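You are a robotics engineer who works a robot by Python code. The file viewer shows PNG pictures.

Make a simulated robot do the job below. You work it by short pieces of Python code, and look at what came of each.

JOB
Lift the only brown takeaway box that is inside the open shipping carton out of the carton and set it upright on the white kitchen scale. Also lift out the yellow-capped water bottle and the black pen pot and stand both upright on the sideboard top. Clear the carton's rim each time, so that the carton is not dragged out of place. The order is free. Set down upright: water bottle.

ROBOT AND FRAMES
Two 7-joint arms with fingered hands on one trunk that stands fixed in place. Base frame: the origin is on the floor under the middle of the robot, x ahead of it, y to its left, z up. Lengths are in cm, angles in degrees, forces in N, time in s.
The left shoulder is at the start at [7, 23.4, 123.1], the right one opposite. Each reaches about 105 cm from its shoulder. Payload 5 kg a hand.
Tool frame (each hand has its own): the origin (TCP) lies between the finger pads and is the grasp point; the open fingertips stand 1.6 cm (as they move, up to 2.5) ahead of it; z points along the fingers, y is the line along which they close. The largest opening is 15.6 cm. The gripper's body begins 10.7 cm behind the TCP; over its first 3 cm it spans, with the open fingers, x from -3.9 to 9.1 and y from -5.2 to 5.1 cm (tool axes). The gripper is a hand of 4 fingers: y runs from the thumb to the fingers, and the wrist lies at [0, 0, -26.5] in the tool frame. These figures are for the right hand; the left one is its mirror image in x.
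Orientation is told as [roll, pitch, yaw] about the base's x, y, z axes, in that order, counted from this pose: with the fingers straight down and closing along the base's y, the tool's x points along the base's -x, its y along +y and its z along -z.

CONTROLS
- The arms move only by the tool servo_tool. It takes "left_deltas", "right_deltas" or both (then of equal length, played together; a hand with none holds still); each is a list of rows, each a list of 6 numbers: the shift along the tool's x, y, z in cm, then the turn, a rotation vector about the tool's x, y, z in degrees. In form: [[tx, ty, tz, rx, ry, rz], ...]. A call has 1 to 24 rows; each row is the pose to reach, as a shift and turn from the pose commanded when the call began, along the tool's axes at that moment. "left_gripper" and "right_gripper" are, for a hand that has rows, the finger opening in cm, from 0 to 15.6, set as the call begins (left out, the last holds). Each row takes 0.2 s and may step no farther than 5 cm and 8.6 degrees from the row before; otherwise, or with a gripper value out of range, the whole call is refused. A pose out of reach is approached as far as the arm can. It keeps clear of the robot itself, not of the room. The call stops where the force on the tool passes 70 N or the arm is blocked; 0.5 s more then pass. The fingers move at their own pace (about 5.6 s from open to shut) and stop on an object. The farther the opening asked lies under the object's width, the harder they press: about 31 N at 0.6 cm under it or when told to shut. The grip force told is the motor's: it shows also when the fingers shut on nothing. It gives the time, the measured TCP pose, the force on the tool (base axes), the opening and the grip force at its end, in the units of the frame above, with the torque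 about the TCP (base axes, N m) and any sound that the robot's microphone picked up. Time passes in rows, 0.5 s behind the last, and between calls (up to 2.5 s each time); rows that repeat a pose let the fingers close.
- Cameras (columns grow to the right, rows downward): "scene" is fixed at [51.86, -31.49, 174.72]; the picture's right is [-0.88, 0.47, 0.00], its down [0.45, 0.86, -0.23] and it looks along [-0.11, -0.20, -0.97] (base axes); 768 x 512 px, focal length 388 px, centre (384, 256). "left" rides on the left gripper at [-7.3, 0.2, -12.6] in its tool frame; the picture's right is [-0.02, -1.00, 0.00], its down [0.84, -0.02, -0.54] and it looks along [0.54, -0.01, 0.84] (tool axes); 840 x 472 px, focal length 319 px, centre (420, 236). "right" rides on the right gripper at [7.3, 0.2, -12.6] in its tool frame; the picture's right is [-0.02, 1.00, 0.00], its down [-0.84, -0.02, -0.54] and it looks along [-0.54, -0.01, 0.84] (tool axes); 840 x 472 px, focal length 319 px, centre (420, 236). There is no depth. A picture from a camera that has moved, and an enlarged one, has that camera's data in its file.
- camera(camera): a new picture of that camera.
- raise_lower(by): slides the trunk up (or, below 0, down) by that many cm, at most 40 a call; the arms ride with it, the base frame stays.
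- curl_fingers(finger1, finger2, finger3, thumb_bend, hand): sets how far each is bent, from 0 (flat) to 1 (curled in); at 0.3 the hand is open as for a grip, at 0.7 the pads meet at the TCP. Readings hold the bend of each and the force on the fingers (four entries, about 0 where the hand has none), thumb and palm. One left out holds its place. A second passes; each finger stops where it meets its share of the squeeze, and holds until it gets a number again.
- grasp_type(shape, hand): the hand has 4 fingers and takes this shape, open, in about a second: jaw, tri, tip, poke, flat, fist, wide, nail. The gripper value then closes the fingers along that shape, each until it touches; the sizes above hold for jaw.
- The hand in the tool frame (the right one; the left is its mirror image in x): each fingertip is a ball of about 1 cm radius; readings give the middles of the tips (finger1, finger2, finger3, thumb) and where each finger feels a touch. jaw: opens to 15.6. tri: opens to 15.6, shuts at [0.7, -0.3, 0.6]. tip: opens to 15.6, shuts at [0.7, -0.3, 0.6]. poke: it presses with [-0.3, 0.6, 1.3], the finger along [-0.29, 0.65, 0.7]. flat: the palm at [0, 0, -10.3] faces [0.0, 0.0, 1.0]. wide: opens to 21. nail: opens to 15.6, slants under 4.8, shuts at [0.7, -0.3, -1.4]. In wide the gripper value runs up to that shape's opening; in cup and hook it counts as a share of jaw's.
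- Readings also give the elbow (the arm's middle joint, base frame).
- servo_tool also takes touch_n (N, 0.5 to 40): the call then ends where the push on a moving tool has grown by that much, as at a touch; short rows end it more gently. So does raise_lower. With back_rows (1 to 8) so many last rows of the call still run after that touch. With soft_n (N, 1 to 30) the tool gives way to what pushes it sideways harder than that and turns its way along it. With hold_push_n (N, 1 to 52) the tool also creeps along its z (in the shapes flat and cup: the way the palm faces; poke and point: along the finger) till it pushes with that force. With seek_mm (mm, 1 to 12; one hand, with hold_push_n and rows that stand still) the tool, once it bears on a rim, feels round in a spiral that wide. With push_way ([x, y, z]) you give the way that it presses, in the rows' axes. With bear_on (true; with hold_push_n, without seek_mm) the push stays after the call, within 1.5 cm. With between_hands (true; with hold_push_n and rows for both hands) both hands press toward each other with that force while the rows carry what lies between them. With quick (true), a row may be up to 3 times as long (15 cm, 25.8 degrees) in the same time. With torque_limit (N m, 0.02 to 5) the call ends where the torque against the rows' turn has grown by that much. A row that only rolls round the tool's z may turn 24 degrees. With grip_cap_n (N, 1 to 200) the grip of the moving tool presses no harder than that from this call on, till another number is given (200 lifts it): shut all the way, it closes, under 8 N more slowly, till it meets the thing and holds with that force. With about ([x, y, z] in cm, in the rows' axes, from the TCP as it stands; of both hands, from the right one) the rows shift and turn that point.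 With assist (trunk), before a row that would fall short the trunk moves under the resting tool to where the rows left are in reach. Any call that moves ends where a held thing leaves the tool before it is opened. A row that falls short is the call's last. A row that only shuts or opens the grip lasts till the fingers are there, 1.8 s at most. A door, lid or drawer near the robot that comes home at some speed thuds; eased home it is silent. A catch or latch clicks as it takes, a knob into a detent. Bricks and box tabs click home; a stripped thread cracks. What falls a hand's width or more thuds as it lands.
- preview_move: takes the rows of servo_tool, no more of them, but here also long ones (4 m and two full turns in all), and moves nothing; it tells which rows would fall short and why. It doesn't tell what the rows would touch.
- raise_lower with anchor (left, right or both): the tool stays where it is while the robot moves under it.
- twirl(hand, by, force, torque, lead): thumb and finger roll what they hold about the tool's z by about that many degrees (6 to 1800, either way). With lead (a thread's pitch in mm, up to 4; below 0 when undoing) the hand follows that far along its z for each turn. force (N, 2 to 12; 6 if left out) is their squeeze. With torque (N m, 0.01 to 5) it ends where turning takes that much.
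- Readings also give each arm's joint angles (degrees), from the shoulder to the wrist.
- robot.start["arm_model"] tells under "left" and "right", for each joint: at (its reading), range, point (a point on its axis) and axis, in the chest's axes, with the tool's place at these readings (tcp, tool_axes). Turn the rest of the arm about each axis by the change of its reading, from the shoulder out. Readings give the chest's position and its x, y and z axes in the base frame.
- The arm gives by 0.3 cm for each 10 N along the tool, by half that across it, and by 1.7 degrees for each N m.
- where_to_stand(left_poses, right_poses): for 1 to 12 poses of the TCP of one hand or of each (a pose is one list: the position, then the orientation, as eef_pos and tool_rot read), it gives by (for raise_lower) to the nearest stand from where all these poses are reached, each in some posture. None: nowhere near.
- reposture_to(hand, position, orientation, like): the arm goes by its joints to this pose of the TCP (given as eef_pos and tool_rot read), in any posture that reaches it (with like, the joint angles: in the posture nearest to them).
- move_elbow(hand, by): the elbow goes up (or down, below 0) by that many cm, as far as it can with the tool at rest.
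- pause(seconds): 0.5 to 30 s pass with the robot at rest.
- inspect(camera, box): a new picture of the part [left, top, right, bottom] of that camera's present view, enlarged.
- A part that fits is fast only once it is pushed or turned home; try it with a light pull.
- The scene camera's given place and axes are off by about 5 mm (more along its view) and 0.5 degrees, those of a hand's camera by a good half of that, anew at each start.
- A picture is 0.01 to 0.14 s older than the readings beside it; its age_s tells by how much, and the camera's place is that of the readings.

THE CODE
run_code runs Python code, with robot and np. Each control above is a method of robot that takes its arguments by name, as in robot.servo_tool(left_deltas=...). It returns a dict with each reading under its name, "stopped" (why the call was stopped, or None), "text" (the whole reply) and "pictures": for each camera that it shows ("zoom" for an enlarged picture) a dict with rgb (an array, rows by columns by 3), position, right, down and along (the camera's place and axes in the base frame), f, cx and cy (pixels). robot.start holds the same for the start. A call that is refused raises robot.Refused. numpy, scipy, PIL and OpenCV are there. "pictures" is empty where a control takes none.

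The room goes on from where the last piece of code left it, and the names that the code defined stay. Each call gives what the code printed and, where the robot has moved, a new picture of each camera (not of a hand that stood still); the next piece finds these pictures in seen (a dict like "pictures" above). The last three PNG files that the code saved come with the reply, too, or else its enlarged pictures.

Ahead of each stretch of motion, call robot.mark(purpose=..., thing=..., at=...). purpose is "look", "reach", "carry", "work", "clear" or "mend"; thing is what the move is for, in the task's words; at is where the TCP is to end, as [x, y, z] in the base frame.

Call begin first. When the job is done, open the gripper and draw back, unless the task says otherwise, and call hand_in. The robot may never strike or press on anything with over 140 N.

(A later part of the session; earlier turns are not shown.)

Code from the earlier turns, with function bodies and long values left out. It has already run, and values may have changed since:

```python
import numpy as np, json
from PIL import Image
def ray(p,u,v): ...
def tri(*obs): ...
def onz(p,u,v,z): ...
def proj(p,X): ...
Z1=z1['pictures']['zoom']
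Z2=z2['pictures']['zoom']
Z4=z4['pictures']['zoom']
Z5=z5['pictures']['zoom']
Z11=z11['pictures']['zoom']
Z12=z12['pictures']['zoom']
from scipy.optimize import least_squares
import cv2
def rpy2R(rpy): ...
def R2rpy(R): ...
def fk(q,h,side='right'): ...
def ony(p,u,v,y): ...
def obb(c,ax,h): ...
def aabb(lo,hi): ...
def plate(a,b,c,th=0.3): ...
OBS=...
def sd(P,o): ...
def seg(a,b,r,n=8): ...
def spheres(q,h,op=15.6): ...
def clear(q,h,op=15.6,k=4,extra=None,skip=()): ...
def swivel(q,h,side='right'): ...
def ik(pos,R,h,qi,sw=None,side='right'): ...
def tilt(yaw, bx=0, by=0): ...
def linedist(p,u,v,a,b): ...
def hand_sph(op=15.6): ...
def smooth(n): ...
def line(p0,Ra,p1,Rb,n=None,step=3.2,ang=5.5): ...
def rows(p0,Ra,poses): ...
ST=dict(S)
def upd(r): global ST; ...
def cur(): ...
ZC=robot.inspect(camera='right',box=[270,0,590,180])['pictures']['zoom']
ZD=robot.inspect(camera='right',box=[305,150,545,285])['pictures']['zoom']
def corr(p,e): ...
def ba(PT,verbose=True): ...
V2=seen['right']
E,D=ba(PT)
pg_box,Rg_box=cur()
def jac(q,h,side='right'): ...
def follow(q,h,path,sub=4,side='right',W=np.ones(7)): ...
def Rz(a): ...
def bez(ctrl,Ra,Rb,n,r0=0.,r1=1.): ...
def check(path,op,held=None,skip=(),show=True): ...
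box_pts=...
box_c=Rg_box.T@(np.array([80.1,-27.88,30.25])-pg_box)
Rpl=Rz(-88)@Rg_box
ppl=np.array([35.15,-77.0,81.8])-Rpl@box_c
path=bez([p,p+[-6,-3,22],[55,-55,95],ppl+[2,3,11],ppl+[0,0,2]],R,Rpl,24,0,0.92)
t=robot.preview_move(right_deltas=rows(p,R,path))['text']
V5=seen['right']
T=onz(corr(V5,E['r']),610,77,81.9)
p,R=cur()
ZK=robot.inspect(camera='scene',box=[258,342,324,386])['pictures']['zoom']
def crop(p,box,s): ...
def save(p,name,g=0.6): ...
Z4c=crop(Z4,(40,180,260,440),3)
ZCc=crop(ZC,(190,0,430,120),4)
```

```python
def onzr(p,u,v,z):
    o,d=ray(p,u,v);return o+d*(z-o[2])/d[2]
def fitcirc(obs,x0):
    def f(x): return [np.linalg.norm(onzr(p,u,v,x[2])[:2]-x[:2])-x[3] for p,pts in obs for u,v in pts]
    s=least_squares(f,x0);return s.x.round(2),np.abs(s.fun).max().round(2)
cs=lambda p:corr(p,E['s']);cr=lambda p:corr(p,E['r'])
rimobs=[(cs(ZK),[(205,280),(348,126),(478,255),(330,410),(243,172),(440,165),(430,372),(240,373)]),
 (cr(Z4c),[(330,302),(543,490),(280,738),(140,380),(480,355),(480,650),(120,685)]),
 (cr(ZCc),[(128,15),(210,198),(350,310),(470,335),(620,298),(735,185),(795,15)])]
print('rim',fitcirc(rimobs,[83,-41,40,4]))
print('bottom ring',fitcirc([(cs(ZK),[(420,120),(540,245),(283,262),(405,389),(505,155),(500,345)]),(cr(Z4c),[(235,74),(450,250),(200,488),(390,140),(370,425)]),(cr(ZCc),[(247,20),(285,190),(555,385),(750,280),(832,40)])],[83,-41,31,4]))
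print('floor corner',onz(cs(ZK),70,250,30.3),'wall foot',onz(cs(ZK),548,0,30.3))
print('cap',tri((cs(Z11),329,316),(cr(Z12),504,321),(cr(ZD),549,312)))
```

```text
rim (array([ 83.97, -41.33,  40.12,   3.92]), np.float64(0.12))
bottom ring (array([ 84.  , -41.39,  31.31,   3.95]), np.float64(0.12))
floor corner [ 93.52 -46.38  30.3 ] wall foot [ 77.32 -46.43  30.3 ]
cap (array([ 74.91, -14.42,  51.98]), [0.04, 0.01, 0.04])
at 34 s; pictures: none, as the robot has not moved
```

```python
def hand_sph(op=15.6):
    s=[];yt=op/2+1;yk=np.interp(yt,[1,3.5,5,6.7,8.8],[5,6.3,6.9,7.3,7.3]);yd=np.interp(yt,[1,3.5,5,6.7,8.8],[2.8,5.1,6.3,7.5,8.5]);zt=0.7
    for sx in(-1,1):
        for sy in(-1,1):
            s+=[('tip',)+x for x in seg([2.2*sx,yt*sy,zt],[2.2*sx,yd*sy,-1.9],1.1,3)]
            s+=[('fing',)+x for x in seg([2.2*sx,yd*sy,-1.9],[2.2*sx,yk*sy,-5.6],1.3,4)]
            s+=[('fing',)+x for x in seg([2.2*sx,yk*sy,-5.6],[2.2*sx,4.1*sy,-10.5],1.4,5)]
            s+=[('palm',)+x for x in seg([2.2*sx,3.6*sy,-12],[2.2*sx,3.6*sy,-15],2.05,3)]
    for sy in(-1,1):
        s+=[('blk',)+x for x in seg([-4.7,sy,-12.8],[-4.7,sy,-16],0.7,3)]
    s+=[('cam',)+x for x in seg([7.5,0.2,-12.9],[8.2,0.2,-14.2],2.0,3)]
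    s+=[('flange',)+x for x in seg([0,0,-17],[0,0,-26.5],4.0,5)]
    return s
OBS['wall_r']=aabb([66.1,-46.8,30.3],[93.7,-46.3,53]);OBS['wall_l']=aabb([66.1,-9.55,30.3],[93.7,-9.1,53]);OBS['wall_far']=aabb([93.25,-46.7,30.3],[93.8,-9.2,53])
q=np.array([87,19,-141,34,-75,59,16.])
for rr in [(90,10,22),(90,10,26),(90,13,22),(90,13,26),(86,11,24),(94,11,24)]:
    for h in (82,85):
        for sw in (45,60):
            R=tilt(*rr);q,e=ik(np.array([83.97,-41.35,37.2])-0.65*R[:,2],R,h,q,sw);print(rr,h,sw,q.round(),round(e,2),clear(q,h,10,4))
```

```text
(90, 10, 22) 82 45 [  88.   22. -136.   28.  -73.   60.   10.] 0.0 [(0.9, 'flap_r', 'cam'), (1.0, 'wall_r', 'cam'), (1.4, 'wall_far', 'fing'), (2.5, 'flap_near', 'fore')]
(90, 10, 22) 82 60 [  84.   24. -120.   28.  -88.   63.   11.] 0.0 [(0.9, 'flap_r', 'cam'), (1.0, 'wall_r', 'cam'), (1.4, 'wall_far', 'fing'), (1.6, 'flap_near', 'fore')]
(90, 10, 22) 85 45 [  83.   19. -134.   22.  -73.   59.    8.] 0.0 [(0.9, 'flap_r', 'cam'), (1.0, 'wall_r', 'cam'), (1.4, 'wall_far', 'fing'), (2.6, 'flap_near', 'fore')]
(90, 10, 22) 85 60 [  80.   21. -119.   22.  -88.   61.    9.] 0.0 [(0.9, 'flap_r', 'cam'), (1.0, 'wall_r', 'cam'), (1.4, 'wall_far', 'fing'), (1.8, 'flap_near', 'fore')]
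(90, 10, 26) 82 45 [  87.   20. -136.   27.  -78.   61.   13.] 0.0 [(1.4, 'wall_far', 'fing'), (1.6, 'wall_r', 'tip'), (2.0, 'flap_r', 'cam'), (2.4, 'flap_near', 'fore')]
(90, 10, 26) 82 60 [  84.   22. -120.   27.  -93.   64.   13.] 0.0 [(1.4, 'wall_far', 'fing'), (1.5, 'flap_near', 'fore'), (1.6, 'wall_r', 'tip'), (2.0, 'flap_r', 'cam')]
(90, 10, 26) 85 45 [  82.   17. -134.   21.  -77.   60.   11.] 0.0 [(1.4, 'wall_far', 'fing'), (1.6, 'wall_r', 'tip'), (2.0, 'flap_r', 'cam'), (2.4, 'flap_near', 'fore')]
(90, 10, 26) 85 60 [  80.   19. -119.   21.  -92.   62.   11.] 0.0 [(1.4, 'wall_far', 'fing'), (1.6, 'flap_near', 'fore'), (1.6, 'wall_r', 'tip'), (2.0, 'flap_r', 'cam')]
(90, 13, 22) 82 45 [  90.   24. -137.   35.  -76.   56.   15.] 0.0 [(0.8, 'flap_r', 'cam'), (0.9, 'wall_r', 'cam'), (1.6, 'wall_far', 'fing'), (2.9, 'flap_near', 'fore')]
(90, 13, 22) 82 60 [  86.   27. -121.   35.  -91.   60.   15.] 0.0 [(0.8, 'flap_r', 'cam'), (0.9, 'wall_r', 'cam'), (1.6, 'wall_far', 'fing'), (1.8, 'flap_near', 'fore')]
(90, 13, 22) 85 45 [  86.   22. -135.   30.  -76.   54.   14.] 0.0 [(0.8, 'flap_r', 'cam'), (0.9, 'wall_r', 'cam'), (1.6, 'wall_far', 'fing'), (3.0, 'flap_near', 'fore')]
(90, 13, 22) 85 60 [  82.   25. -119.   30.  -91.   58.   14.] 0.0 [(0.8, 'flap_r', 'cam'), (0.9, 'wall_r', 'cam'), (1.6, 'wall_far', 'fing'), (2.1, 'flap_near', 'fore')]
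(90, 13, 26) 82 45 [  90.   22. -137.   34.  -81.   57.   18.] 0.0 [(1.5, 'wall_r', 'tip'), (1.6, 'wall_far', 'fing'), (2.0, 'flap_r', 'cam'), (2.7, 'flap_near', 'fore')]
(90, 13, 26) 82 60 [  86.   25. -121.   34.  -95.   61.   18.] 0.0 [(1.5, 'wall_r', 'tip'), (1.6, 'flap_near', 'fore'), (1.6, 'wall_far', 'fing'), (2.0, 'flap_r', 'cam')]
(90, 13, 26) 85 45 [  85.   20. -135.   29.  -80.   56.   17.] 0.0 [(1.5, 'wall_r', 'tip'), (1.6, 'wall_far', 'fing'), (2.0, 'flap_r', 'cam'), (2.9, 'flap_near', 'fore')]
(90, 13, 26) 85 60 [  82.   23. -120.   29.  -95.   59.   17.] 0.0 [(1.5, 'wall_r', 'tip'), (1.6, 'wall_far', 'fing'), (1.9, 'flap_near', 'fore'), (2.0, 'flap_r', 'cam')]
(86, 11, 24) 82 45 [  88.   22. -136.   30.  -76.   59.   17.] 0.0 [(1.4, 'flap_r', 'cam'), (1.4, 'wall_far', 'fing'), (1.5, 'wall_r', 'cam'), (2.6, 'flap_near', 'fore')]
(86, 11, 24) 82 60 [  85.   24. -120.   30.  -91.   63.   18.] 0.0 [(1.4, 'flap_r', 'cam'), (1.4, 'wall_far', 'fing'), (1.5, 'wall_r', 'cam'), (1.6, 'flap_near', 'fore')]
(86, 11, 24) 85 45 [  84.   20. -135.   25.  -76.   58.   16.] 0.0 [(1.4, 'flap_r', 'cam'), (1.4, 'wall_far', 'fing'), (1.5, 'wall_r', 'cam'), (2.7, 'flap_near', 'fore')]
(86, 11, 24) 85 60 [  81.   21. -119.   24.  -91.   61.   16.] 0.0 [(1.4, 'flap_r', 'cam'), (1.4, 'wall_far', 'fing'), (1.5, 'wall_r', 'cam'), (1.9, 'flap_near', 'fore')]
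(94, 11, 24) 82 45 [  88.   22. -136.   30.  -76.   59.    9.] 0.0 [(1.2, 'wall_r', 'tip'), (1.5, 'flap_r', 'cam'), (1.5, 'wall_far', 'fing'), (2.6, 'flap_near', 'fore')]
(94, 11, 24) 82 60 [  85.   24. -120.   30.  -91.   63.   10.] 0.0 [(1.2, 'wall_r', 'tip'), (1.5, 'flap_r', 'cam'), (1.5, 'wall_far', 'fing'), (1.6, 'flap_near', 'fore')]
(94, 11, 24) 85 45 [  84.   20. -135.   25.  -76.   58.    8.] 0.0 [(1.2, 'wall_r', 'tip'), (1.5, 'flap_r', 'cam'), (1.5, 'wall_far', 'fing'), (2.7, 'flap_near', 'fore')]
(94, 11, 24) 85 60 [  81.   21. -119.   24.  -91.   61.    8.] 0.0 [(1.2, 'wall_r', 'tip'), (1.5, 'flap_r', 'cam'), (1.5, 'wall_far', 'fing'), (1.9, 'flap_near', 'fore')]
at 34 s; pictures: none, as the robot has not moved
```

```python
Rpot=tilt(90,12,26);ppot=np.array([83.97,-41.35,37.2])-0.65*Rpot[:,2]
p,R=cur()
robot.mark(purpose='clear',thing='brown takeaway box',at=(p+[0,0,7]).round(1).tolist())
path=[(p,R)]*5+line(p,R,p+[0,0,7],R,4)
r=upd(robot.servo_tool(right_deltas=rows(p,R,path),right_gripper=14.8))
ZJ=robot.inspect(camera='scene',box=[290,95,450,215])['pictures']['zoom']
p,R=cur();hov=ppot+[0,0,39]
path=bez([p,p+[8,6,5],[62,-46,95],hov+[-4,2,10],hov],R,Rpot,22,0,0.95)
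qs=check(path,12)
```

```text
t 37.5 stopped None pos [35.35, -76.91, 92.78] rot [-4.0, 5.4, 2.0] F [0.2, 0.4, 0.1] T [-0.01, -0.04, -0.01] op 14.79 grip 0.1 [0.0, 0.1, 0.0, 0.1, 0.1, 0.0]
  q [118.6, 110.7, -111.0, 80.1, -107.0, 96.7, 58.0] h 122.89 sw 101 elbow [-0.96, -57.51, 117.12] [(4.7, 'lamp', 'fore'), (8.1, 'scale', 'tip'), (9.8, 'sb_top', 'tip')]
[ 35.6 -76.7  92.9] [ 119.  110. -111.   80. -107.   97.   58.] 101 [(4.8, 'lamp', 'fore'), (8.4, 'scale', 'tip')]
[ 36.4 -76.1  93.4] [ 119.  110. -111.   81. -107.   97.   58.] 101 [(5.5, 'lamp', 'fore'), (8.8, 'scale', 'tip')]
[ 37.7 -74.9  93.9] [ 119.  108. -111.   82. -107.   97.   58.] 100 [(6.5, 'lamp', 'fore'), (9.3, 'scale', 'tip')]
[ 39.6 -73.1  94.4] [ 119.  106. -112.   84. -107.   97.   58.] 100 [(7.2, 'lamp', 'elbow'), (9.7, 'scale', 'tip')]
[ 41.9 -70.7  94.8] [ 118.  104. -113.   86. -107.   97.   58.] 98 [(8.2, 'lamp', 'elbow'), (9.9, 'scale', 'tip')]
[ 44.7 -67.9  95. ] [ 118.  100. -114.   88. -106.   96.   58.] 96 [(9.8, 'lamp', 'elbow'), (10.3, 'scale', 'tip')]
[ 47.6 -65.   95. ] [ 117.   96. -116.   90. -105.   94.   58.] 93 [(11.1, 'scale', 'tip'), (11.4, 'sb_top', 'tip')]
[ 50.5 -62.1  94.7] [ 116.   91. -117.   90. -104.   93.   58.] 90 [(11.0, 'sb_top', 'tip'), (11.4, 'sb_body', 'tip')]
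[ 53.4 -59.3  94.3] [ 115.   85. -118.   90. -104.   91.   58.] 86 [(10.8, 'sb_top', 'tip'), (11.5, 'sb_body', 'tip')]
[ 56.4 -56.5  93.7] [ 113.   79. -119.   88. -103.   88.   57.] 83 [(11.0, 'sb_top', 'tip'), (11.6, 'sb_body', 'tip')]
[ 59.4 -53.9  93. ] [ 111.   73. -120.   86. -102.   86.   55.] 79 [(10.9, 'sb_top', 'tip'), (11.7, 'sb_body', 'tip')]
[ 62.5 -51.3  92. ] [ 109.   67. -120.   83. -102.   84.   53.] 76 [(10.9, 'sb_top', 'tip'), (11.6, 'sb_body', 'tip')]
[ 65.6 -48.9  90.9] [ 107.   61. -120.   80. -101.   81.   50.] 74 [(10.9, 'sb_top', 'tip'), (11.7, 'sb_body', 'tip')]
[ 68.7 -46.7  89.6] [ 104.   55. -119.   75. -101.   79.   47.] 71 [(10.6, 'sb_top', 'tip'), (11.4, 'sb_body', 'tip')]
[ 71.9 -44.7  88. ] [ 101.   49. -119.   69. -101.   76.   43.] 69 [(10.5, 'sb_top', 'tip'), (11.5, 'sb_body', 'tip')]
[ 75.1 -43.   86.1] [  98.   43. -119.   63. -101.   74.   38.] 67 [(10.8, 'sb_top', 'tip'), (12.0, 'sb_body', 'tip')]
[ 78.2 -41.7  83.9] [  94.   37. -118.   55. -101.   70.   32.] 66 [(11.2, 'sb_top', 'tip'), (12.5, 'sb_body', 'tip')]
[ 80.6 -41.   81.7] [  90.   33. -118.   48. -100.   67.   26.] 65 [(11.4, 'sb_top', 'tip'), (12.8, 'sb_body', 'tip')]
[ 82.2 -40.8  79.7] [  87.   29. -117.   41. -100.   65.   21.] 64 [(11.2, 'sb_top', 'tip'), (12.5, 'sb_body', 'tip')]
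[ 83.2 -40.9  78.1] [  84.   26. -116.   34.  -99.   63.   18.] 64 [(11.1, 'sb_top', 'tip'), (12.4, 'sb_body', 'tip')]
[ 83.7 -41.   77.1] [  82.   24. -116.   30.  -98.   62.   17.] 64 [(11.0, 'sb_top', 'tip'), (12.3, 'sb_body', 'tip')]
[ 83.8 -41.1  76.8] [  82.   23. -116.   29.  -98.   62.   16.] 64 [(11.0, 'sb_top', 'tip'), (12.2, 'sb_body', 'tip')]
max step 4.09 5.72 worst (4.8, 'lamp', 'fore') end q [  82.   23. -116.   29.  -98.   62.   16.] 64
at 38 s; pictures: scene, right, 056_zoom.png
```

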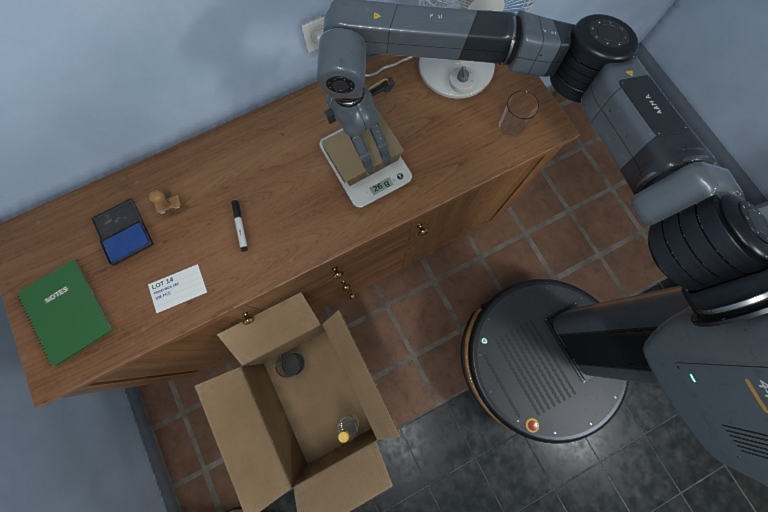

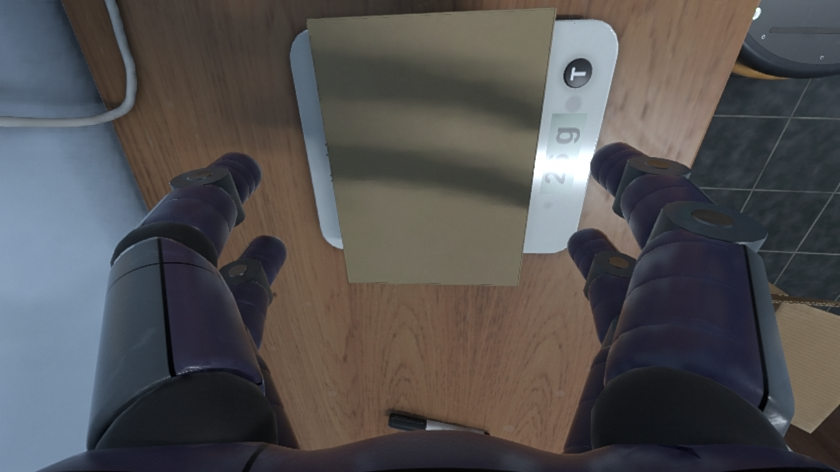

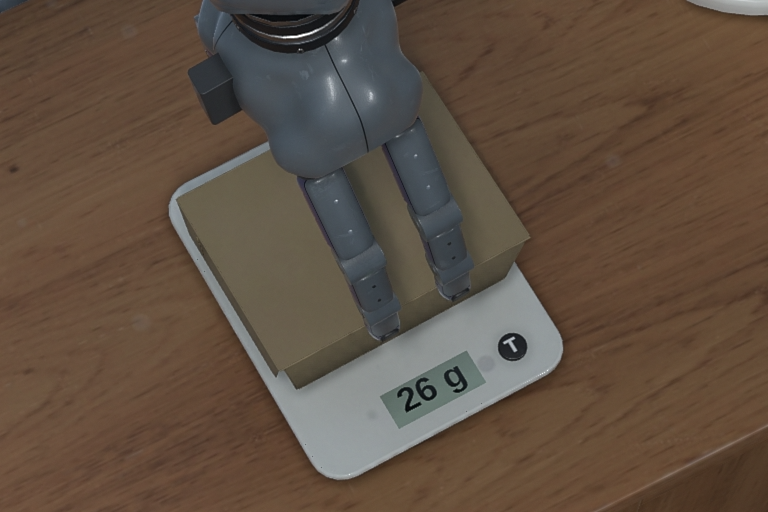

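```python
V6=seen['right']
path=bez([p,p+[10,8,1],[62,-48,90],hov+[-5,1,7],hov],R,Rpot,21,0,0.95)
qs=check(path,13,show=False)
t=robot.preview_move(right_deltas=rows(p,R,path))['text'];print(t)
if t.startswith('every row'):
    robot.mark(purpose='reach',thing='black pen pot',at=ppot.round(1).tolist())
    r=upd(robot.servo_tool(right_deltas=rows(p,R,path),right_gripper=10))
    print(hov,R2rpy(Rpot),ST['right_fingertips'])
    q=ST['right_joint angles'];h=ST['chest position'][2]
    for dz in range(0,41,4): print(dz,clear(q,h-min(dz,39),10,4))
```

```text
max step 4.11 5.99 worst (4.9, 'lamp', 'fore') end q [  82.   23. -117.   29.  -97.   62.   16.] 62
every row is in reach
right fingertips at the last pose, as now bent (base frame): [[75.5, -43.6, 75.6], [75.8, -39.7, 73.6], [92.1, -38.8, 77.1], [92.0, -42.8, 78.9]]
t 42.2 stopped None pos [83.7, -40.83, 76.98] rot [-12.6, 25.7, 86.8] F [-0.6, 0.0, -0.2] T [0.01, 0.02, 0.0] op 9.92 grip 0.0 [0.0, 0.0, 0.1, 0.0, 0.1, 0.0]
  q [82.1, 23.6, -115.4, 29.7, -98.5, 62.7, 16.5] h 122.85 sw 64 elbow [39.81, -34.74, 116.67] [(11.2, 'sb_top', 'tip'), (12.5, 'sb_body', 'tip'), (12.7, 'knob', 'tip')]
[ 83.83946143 -41.06716642  76.77049527] [-12.88833034  25.7934759   87.0371042 ] [[2.21, 5.85, 0.7], [-2.18, 5.88, 0.67], [-2.18, -5.96, 0.71], [2.23, -5.9, 0.71]]
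0 [(11.2, 'sb_top', 'tip'), (12.5, 'sb_body', 'tip'), (12.7, 'knob', 'tip'), (17.9, 'flap_r', 'tip')]
4 [(10.8, 'knob', 'tip'), (11.9, 'sb_top', 'tip'), (12.5, 'sb_body', 'tip'), (14.9, 'flap_r', 'tip')]
8 [(10.0, 'knob', 'tip'), (11.9, 'flap_r', 'tip'), (12.1, 'sb_top', 'cam'), (12.5, 'sb_body', 'tip')]
12 [(9.0, 'flap_r', 'tip'), (9.7, 'flap_far', 'tip'), (10.0, 'knob', 'tip'), (10.4, 'wall_r', 'tip')]
16 [(6.0, 'flap_r', 'tip'), (6.6, 'wall_r', 'tip'), (6.7, 'flap_far', 'tip'), (7.3, 'wall_far', 'tip')]
20 [(3.0, 'flap_r', 'tip'), (3.2, 'wall_r', 'tip'), (3.7, 'flap_far', 'tip'), (3.9, 'wall_far', 'tip')]
24 [(1.8, 'wall_r', 'tip'), (1.9, 'flap_r', 'tip'), (2.1, 'flap_far', 'tip'), (2.2, 'wall_far', 'tip')]
28 [(1.7, 'wall_far', 'fing'), (1.8, 'flap_far', 'fing'), (1.8, 'wall_r', 'tip'), (3.1, 'flap_r', 'tip')]
32 [(1.7, 'wall_far', 'fing'), (1.8, 'wall_r', 'tip'), (2.5, 'flap_far', 'fing'), (4.6, 'flap_r', 'fing')]
36 [(1.7, 'wall_far', 'fing'), (1.8, 'wall_r', 'tip'), (2.9, 'flap_r', 'cam'), (4.6, 'flap_near', 'fore')]
40 [(1.7, 'flap_near', 'fore'), (1.7, 'wall_far', 'fing'), (1.8, 'wall_r', 'tip'), (2.2, 'flap_r', 'cam')]
at 42 s; pictures: scene, right
```

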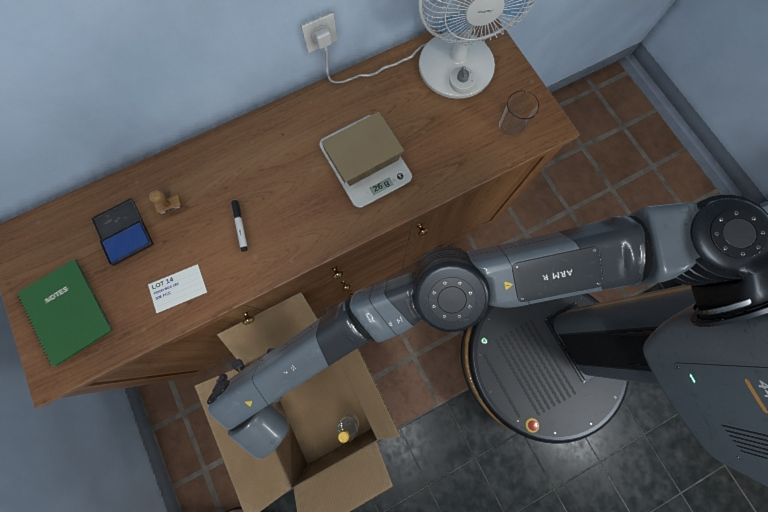

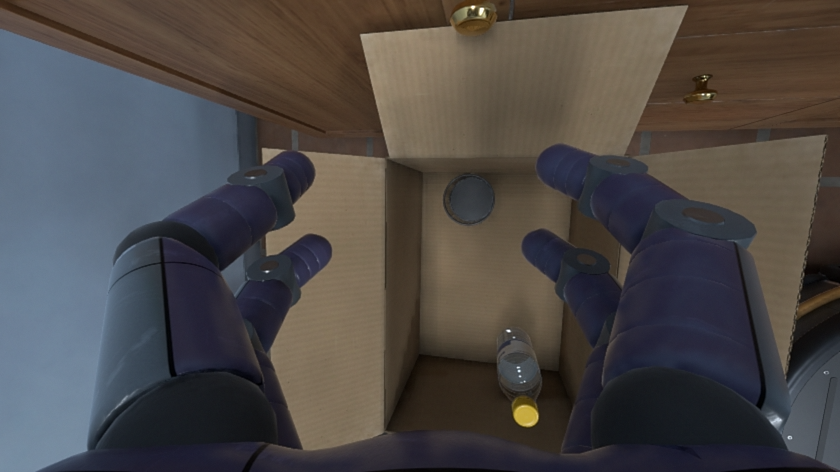

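```python
V7=seen['right']
ZL=robot.inspect(camera='right',box=[370,130,570,243])['pictures']['zoom']
def circ(c,r,n=40): a=np.linspace(0,2*np.pi,n);return np.c_[c[0]+r*np.cos(a),c[1]+r*np.sin(a),np.full(n,c[2])]
def overlay(p,sets,name,g=0.7):
    im=(255*(p['rgb']/255.)**g).astype(np.uint8).copy()
    for X,col in sets:
        for u,v in proj(p,X): cv2.circle(im,(int(round(u)),int(round(v))),1,col,-1)
    Image.fromarray(im).save(name)
rimpts=np.r_[np.linspace([66.6,-46.35,52.8],[93.4,-46.35,52.8],40),np.linspace([93.4,-9.4,52.8],[93.4,-46.35,52.8],40),np.linspace([66.6,-9.4,52.8],[93.4,-9.4,52.8],40),np.linspace([66.6,-9.4,52.8],[66.6,-46.35,52.8],40)]
overlay(cr(ZL),[(circ([83.97,-41.35,40.12],3.92),(255,0,0)),(rimpts,(0,255,0))],'a.png')
def tool_pt(u,v,x):
    d=np.array([-.5444,-.0129,.8387])+np.array([-.025,.9997,0])*(u-420)/319+np.array([-.8385,-.0215,-.5446])*(v-236)/319
    o=np.array([7.3,.0,-12.7]);return (o+d*(x-o[0])/d[0]).round(2)
print('PIP',tool_pt(706,215,3.3),'PIP outer',tool_pt(756,232,3.3),'DIP',tool_pt(615,163,3.2),'DIP outer',tool_pt(647,167,3.2))
print('near flap corner',tri((cr(V7),829,135),(cr(Z2),226,91),(cs(Z1),471,67)))
```

```text
PIP [ 3.3   6.92 -5.86] PIP outer [ 3.3   7.43 -6.66] DIP [ 3.2   6.72 -1.96] DIP outer [ 3.2   7.57 -2.4 ]
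near flap corner (array([ 59.1 , -46.37,  64.55]), [0.05, 0.03, 0.08])
at 42 s; pictures: a.png
```

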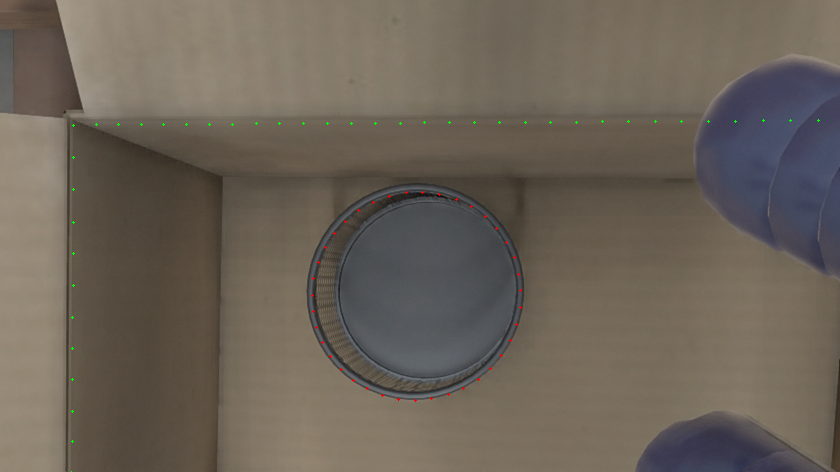

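```python
r=upd(robot.raise_lower(by=round(ppot[2]-ST['right_eef_pos'][2],2)))
p,R=cur()
for t in ST['right_fingertips']:
    w=p+R@np.array(t);print(w.round(2),np.linalg.norm(w[:2]-[83.97,-41.42]).round(2))
```

```text
t 47.2 stopped None pos [83.61, -40.93, 37.85] rot [-12.7, 25.7, 86.8] F [0.1, 0.4, 0.4] T [0.01, 0.03, -0.02] op 9.92 grip 0.0 [0.1, 0.1, 0.0, 0.0, 0.1, 0.2]
  q [82.6, 23.3, -117.3, 29.6, -96.7, 62.3, 16.6] h 83.7 sw 62 elbow [39.86, -34.58, 77.82] [(1.7, 'flap_near', 'fore'), (1.7, 'wall_far', 'fing'), (1.9, 'wall_r', 'tip')]
[ 77.91 -43.46  37.03] 6.4
[ 78.09 -39.5   35.15] 6.18
[ 89.7  -39.03  37.46] 6.2
[ 89.41 -43.    39.36] 5.67
at 47 s; pictures: scene, right, left
```

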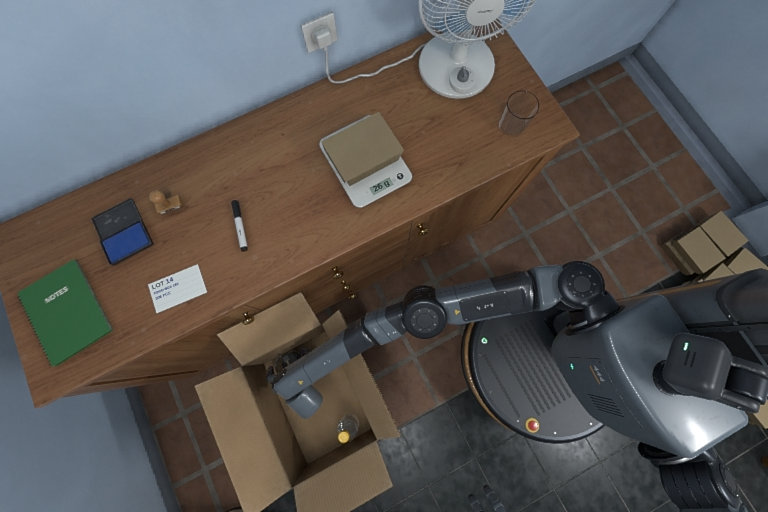

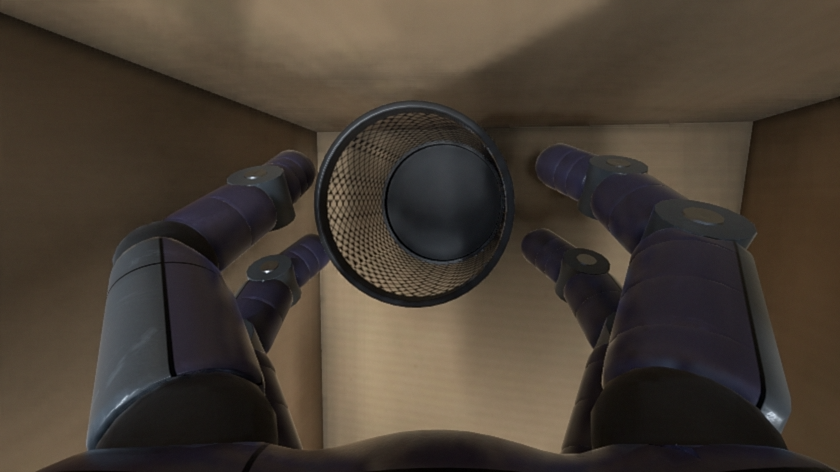

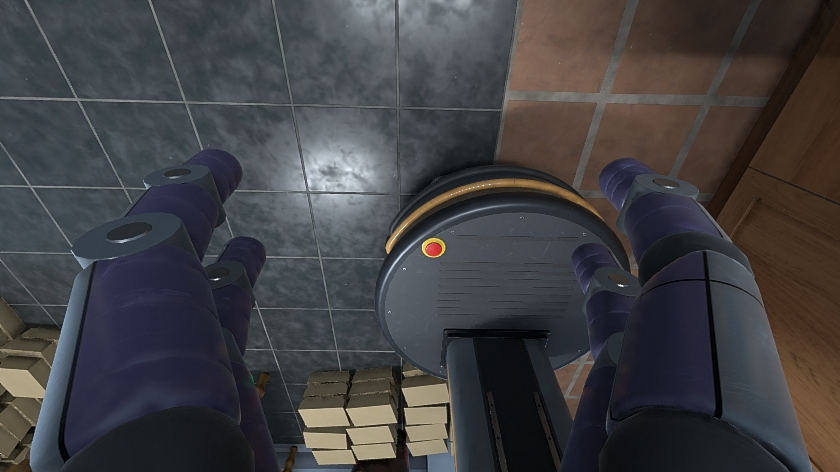

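```python
V8=seen['right'];p8,R8=cur()
p,R=cur();d=np.array([0.2,-0.1,-0.4])
r=upd(robot.servo_tool(right_deltas=rows(p,R,[(p+d,R)]*6),right_gripper=5.5,grip_cap_n=10))
print(ST['right_fingertips'],r.get('right_touch'))
```

```text
t 48.6 stopped None pos [83.9, -41.05, 37.54] rot [-12.6, 25.7, 86.9] F [-0.1, 0.2, 0.2] T [0.0, 0.09, 0.02] op 6.87 grip 10.2 [6.7, 6.9, 4.3, 0.0, 8.6, 0.1]
  q [81.6, 22.2, -116.9, 27.2, -96.3, 62.0, 15.3] h 83.7 sw 63 elbow [39.9, -33.86, 77.54] [(1.3, 'flap_near', 'fore'), (1.8, 'wall_r', 'tip'), (2.2, 'flap_r', 'cam')]
[[2.28, 4.33, 0.57], [-2.18, 4.46, 0.66], [-2.2, -4.01, 0.47], [2.19, -4.31, 0.6]] [[2.05, 3.62, 0.62], [-2.11, 3.85, 0.85], [-1.8, -3.42, 0.59], [2.09, -3.95, -0.63]]
at 49 s; pictures: scene, right
```

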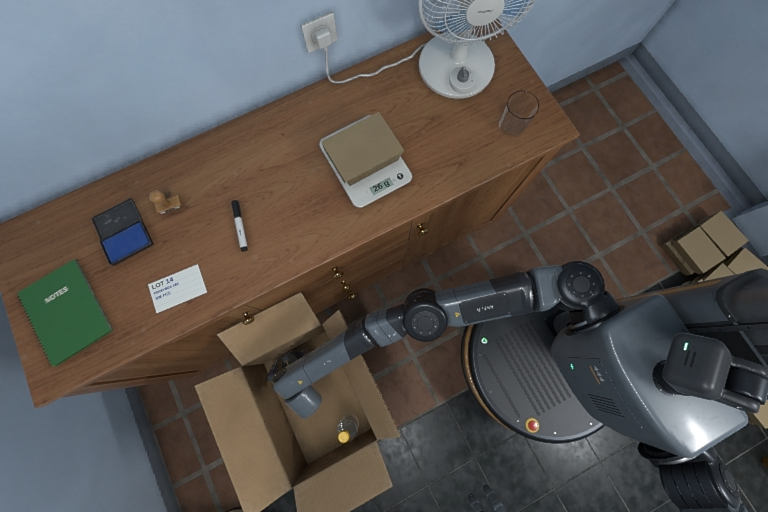

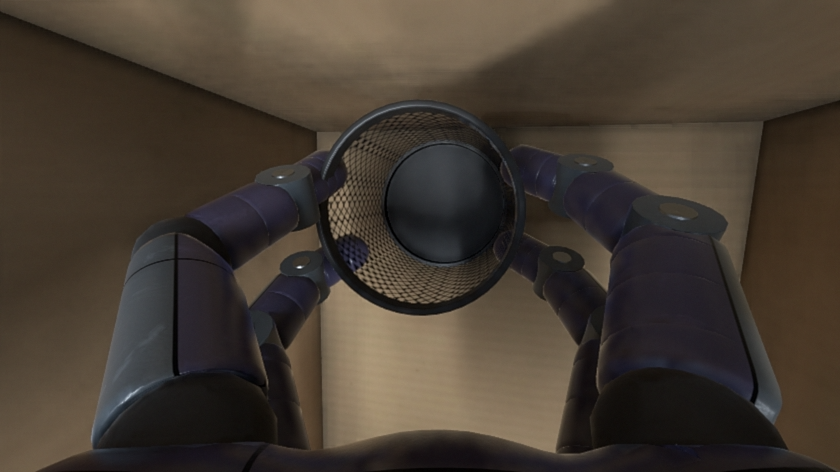

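```python
V9=seen['right'];pg_pot,Rg_pot=cur()
robot.mark(purpose='carry',thing='black pen pot',at=[60,-77,87.2])
r=upd(robot.raise_lower(by=38))
ZM=robot.inspect(camera='right',box=[200,85,640,332])['pictures']['zoom'];save(ZM,'a.png')
```

```text
t 54.6 stopped None pos [83.86, -40.9, 75.34] rot [-12.6, 25.7, 86.9] F [0.1, 0.0, -1.9] T [0.0, -0.04, 0.01] op 6.87 grip 10.1 [6.3, 7.3, 4.1, 0.0, 9.1, 0.0]
  q [81.7, 22.5, -116.8, 27.8, -96.6, 62.0, 15.7] h 121.6 sw 63 elbow [39.99, -33.89, 115.36] [(11.5, 'sb_top', 'tip'), (11.8, 'knob', 'tip'), (12.6, 'sb_body', 'tip')]
at 55 s; pictures: scene, right, left, a.png
```

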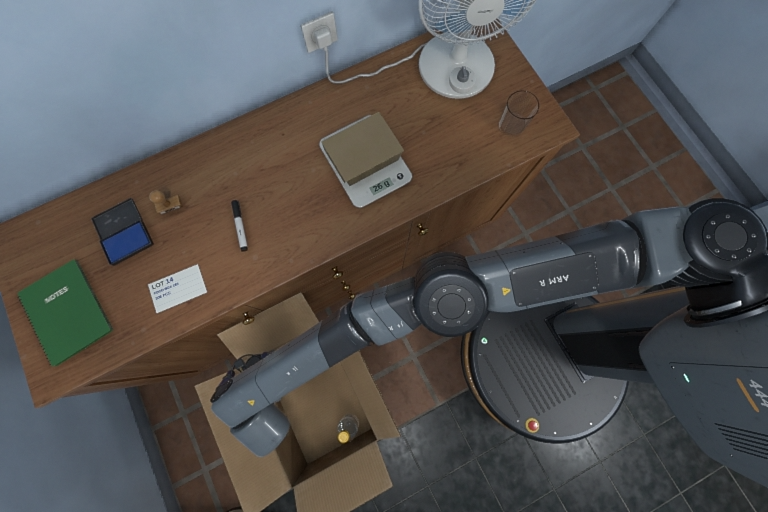

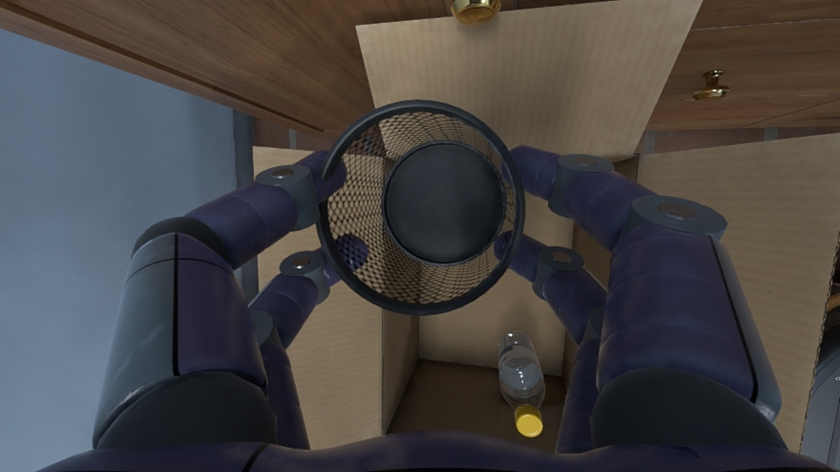

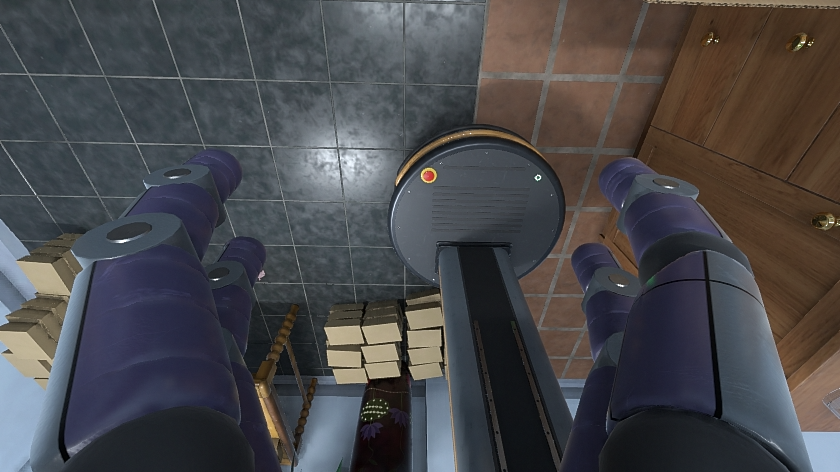

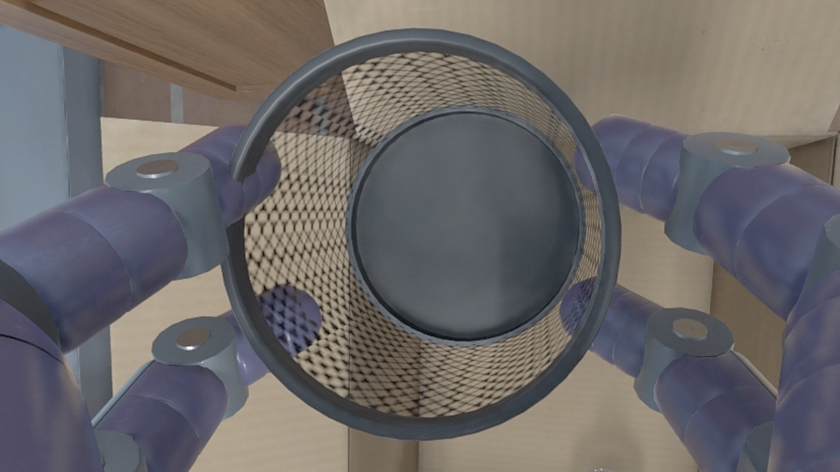

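```python
V10=seen['right'];p,R=cur()
def fitr(pc,pts,r,x0):
    s=least_squares(lambda x:[np.linalg.norm(onzr(pc,u,v,x[2])[:2]-x[:2])-r for u,v in pts],x0);return s.x.round(2),np.abs(s.fun).max().round(2)
top=fitr(cr(ZM),[(418,40),(612,235),(420,428),(234,240),(290,98),(555,98),(555,372),(290,372)],3.92,p+[0,0,2.5])
bot=fitr(cr(ZM),[(468,108),(583,228),(466,343),(350,228),(385,145),(550,145),(550,308),(384,310)],3.93,p+[0,0,-6])
print(top,bot,'tilt',np.degrees((top[0]-bot[0])[:2]/(top[0]-bot[0])[2]))
pot_c=Rg_pot.T@(np.array([83.97,-41.4,30.3])-pg_pot)
pot_pts=[(Rg_pot.T@(x-pg_pot),0.) for z in (30.3,35,40.3) for x in circ([83.97,-41.4,z],4.1,12)]
Rpl=Rz(-20)@Rg_pot;ppl=np.array([57,-79,79.9])-Rpl@pot_c;print(ppl)
path=bez([p,p+[-3,0,20],[72,-55,98],ppl+[2,3,12],ppl+[0,0,1.7]],R,Rpl,20,0,0.9)
qs=check(path,7,pot_pts)
print(robot.preview_move(right_deltas=rows(p,R,path))['text'])
```

```text
(array([ 83.9 , -41.36,  77.72]), np.float64(0.03)) (array([ 84.02, -41.43,  69.41]), np.float64(0.04)) tilt [-0.82737588  0.48263593]
[ 57.05392857 -78.64716617  87.14      ]
[ 83.8 -40.9  75.7] [  82.   23. -117.   29.  -97.   62.   16.] 63 [(8.9, 'knob', 'held'), (10.4, 'sb_top', 'held')]
[ 83.6 -40.9  76.9] [  84.   24. -117.   31.  -97.   63.   17.] 63 [(9.0, 'knob', 'held'), (10.4, 'sb_top', 'held')]
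[ 83.2 -41.1  78.9] [  86.   26. -118.   35.  -97.   65.   19.] 63 [(9.4, 'knob', 'held'), (10.2, 'sb_top', 'held')]
[ 82.6 -41.5  81.5] [  90.   29. -118.   40.  -98.   68.   21.] 64 [(9.8, 'sb_top', 'held'), (10.4, 'knob', 'held')]
[ 81.5 -42.5  84.8] [  94.   33. -119.   46.  -98.   70.   23.] 64 [(8.8, 'sb_top', 'held'), (10.1, 'sb_body', 'held')]
[ 79.9 -44.3  88. ] [  98.   37. -119.   52.  -99.   73.   24.] 66 [(7.1, 'sb_top', 'held'), (8.4, 'sb_body', 'held')]
[ 78.1 -46.6  90.7] [ 102.   42. -120.   57. -100.   75.   24.] 67 [(5.7, 'sb_top', 'held'), (7.0, 'sb_body', 'held')]
[ 76.1 -49.4  92.7] [ 105.   47. -120.   61. -100.   77.   24.] 68 [(5.6, 'sb_top', 'held'), (6.4, 'sb_body', 'held')]
[ 74.  -52.5  94.2] [ 108.   51. -121.   64. -101.   78.   24.] 70 [(6.7, 'sb_top', 'held'), (7.0, 'sb_body', 'held')]
[ 71.8 -55.7  95.3] [ 110.   56. -122.   67. -103.   79.   23.] 71 [(7.7, 'sb_top', 'held'), (8.0, 'sb_body', 'held')]
[ 69.7 -58.9  95.9] [ 112.   60. -123.   69. -104.   80.   22.] 73 [(8.4, 'sb_top', 'held'), (8.7, 'sb_body', 'held')]
[ 67.5 -62.3  96.2] [ 114.   65. -123.   70. -105.   80.   20.] 75 [(8.7, 'sb_top', 'held'), (9.0, 'sb_body', 'held')]
[ 65.3 -65.7  96.1] [ 115.   69. -124.   71. -107.   80.   19.] 77 [(8.6, 'sb_top', 'held'), (8.9, 'sb_body', 'held')]
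[ 63.2 -69.   95.7] [ 116.   72. -124.   70. -108.   79.   17.] 78 [(8.2, 'sb_top', 'held'), (8.5, 'sb_body', 'held')]
[ 61.1 -72.3  94.8] [ 117.   75. -125.   70. -109.   78.   15.] 79 [(7.3, 'sb_top', 'held'), (7.6, 'sb_body', 'held')]
[ 59.4 -75.1  93.4] [ 116.   77. -125.   68. -109.   77.   14.] 79 [(5.9, 'sb_top', 'held'), (6.2, 'sb_body', 'held')]
[ 58.1 -77.   91.8] [ 115.   79. -126.   67. -109.   74.   13.] 78 [(4.3, 'sb_top', 'held'), (4.6, 'sb_body', 'held')]
[ 57.4 -78.1  90.3] [ 114.   79. -126.   66. -109.   72.   12.] 77 [(2.7, 'sb_top', 'held'), (3.0, 'sb_body', 'held')]
[ 57.1 -78.5  89.2] [ 113.   79. -127.   66. -108.   71.   12.] 76 [(1.7, 'sb_top', 'held'), (2.0, 'sb_body', 'held')]
[ 57.1 -78.6  88.8] [ 113.   79. -127.   66. -108.   70.   12.] 76 [(1.3, 'sb_top', 'held'), (1.6, 'sb_body', 'held')]
max step 3.99 1.48 worst (1.3, 'sb_top', 'held') end q [ 113.   79. -127.   66. -108.   70.   12.] 76
every row is in reach
right fingertips at the last pose, as now bent (base frame): [[52.4, -79.6, 88.5], [53.9, -75.9, 86.6], [61.7, -78.3, 88.4], [60.6, -82.1, 90.3]]
at 55 s; pictures: scene
```

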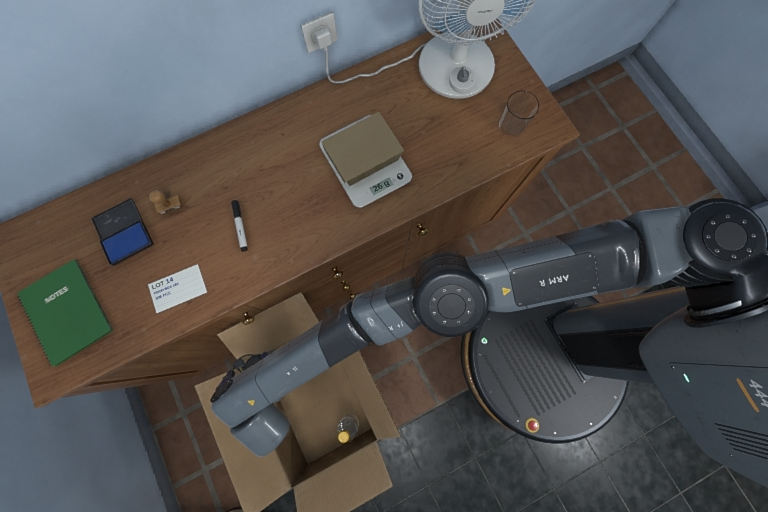

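```python
robot.mark(purpose='carry',thing='black pen pot',at=ppl.round(1).tolist())
r=upd(robot.servo_tool(right_deltas=rows(p,R,path)))
if r['stopped'] is None:
    p,R=cur()
    r=upd(robot.servo_tool(right_deltas=rows(p,R,[(p+[0,0,-d],R) for d in np.arange(0.3,3.31,0.3)]),touch_n=2.5))
ZJ=robot.inspect(camera='scene',box=[210,130,390,250])['pictures']['zoom']
```

```text
t 59.1 stopped None pos [57.08, -78.88, 88.86] rot [-12.8, 25.9, 67.0] F [0.5, -0.2, -1.7] T [-0.01, 0.01, -0.03] op 6.88 grip 10.4 [6.9, 6.6, 4.7, 0.1, 9.5, 0.1]
  q [108.9, 79.8, -122.4, 65.6, -109.8, 70.5, 11.8] h 121.62 sw 77 elbow [15.83, -57.67, 123.01] [(5.0, 'sb_top', 'tip'), (5.3, 'sb_body', 'tip'), (8.7, 'scale', 'fing')]
t 61.2 stopped stopped in row 8 (right hand): the force on the tool changed by as much as was asked; the commanded pose now lies on the row's line, as far along as the tool got pos [57.22, -78.75, 87.02] rot [-12.8, 25.9, 67.0] F [-0.2, -0.6, -1.1] T [0.0, -0.03, -0.01] op 6.88 grip 10.0 [6.8, 6.6, 4.9, 0.0, 9.3, 0.1]
  q [106.4, 78.9, -122.6, 64.8, -108.9, 68.4, 12.8] h 121.62 sw 75 elbow [16.71, -57.28, 122.75] [(3.1, 'sb_top', 'tip'), (3.4, 'sb_body', 'tip'), (7.6, 'scale', 'fing')]
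at 61 s; pictures: scene, right, 073_zoom.png
```

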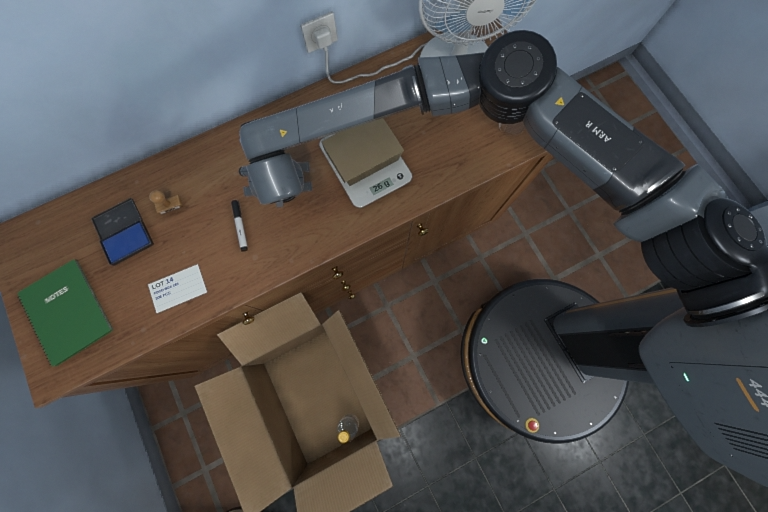

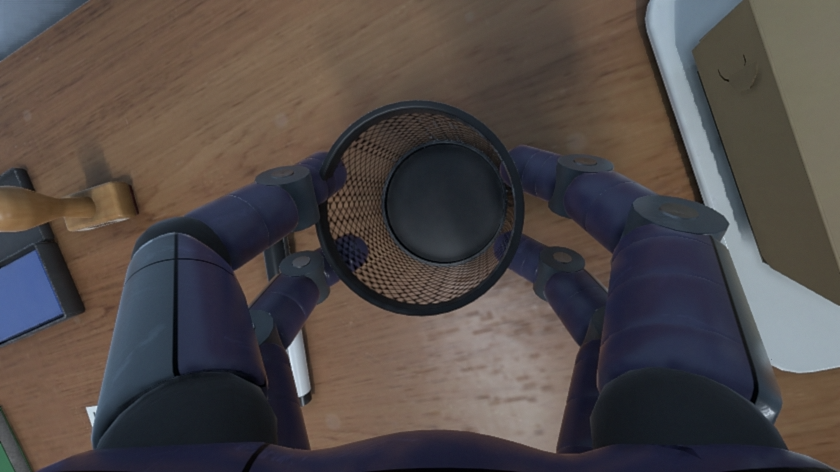

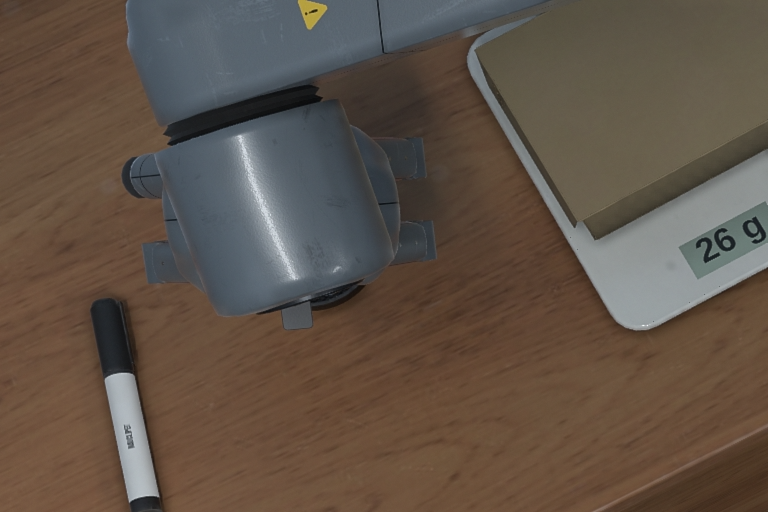

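```python
p,R=cur();up=np.array([0,0,7.5])
robot.mark(purpose='clear',thing='black pen pot',at=(p+up).round(1).tolist())
path=[(p,R)]*6+line(p,R,p+up,R,4)
r=upd(robot.servo_tool(right_deltas=rows(p,R,path),right_gripper=10.5))
B=[74.9,-14.42]
overlay(cr(crop(V7,(470,310,580,440),6)),[(circ(B+[z],3.25),c) for z,c in((31,(255,0,0)),(43,(0,255,0)),(46,(255,255,0)))]+[(circ(B+[52],1.55),(255,0,0)),(rimpts,(0,255,255))],'a.png')
overlay(cr(crop(V2,(400,230,560,450),3)),[(circ(B+[z],3.25),c) for z,c in((31,(255,0,0)),(43,(0,255,0)),(46,(255,255,0)))],'b.png')
overlay(cr(ZD),[(circ(B+[z],3.25),c) for z,c in((31,(255,0,0)),(43,(0,255,0)),(46,(255,255,0)))]+[(circ(B+[52],1.55),(255,0,0)),(rimpts,(0,255,255))],'c.png')
```

```text
t 64.9 stopped None pos [57.13, -78.65, 94.66] rot [-13.0, 25.9, 67.0] F [0.7, 0.6, -0.2] T [0.04, -0.03, 0.01] op 10.24 grip 0.0 [0.0, 0.0, 0.0, 0.0, 0.0, 0.1]
  q [112.3, 81.9, -117.2, 67.7, -112.8, 77.3, 8.8] h 121.62 sw 84 elbow [14.7, -57.54, 123.37] [(10.3, 'sb_top', 'tip'), (10.6, 'sb_body', 'tip'), (11.3, 'scale', 'tip')]
at 65 s; pictures: scene, right, a.png, b.png, c.png
```

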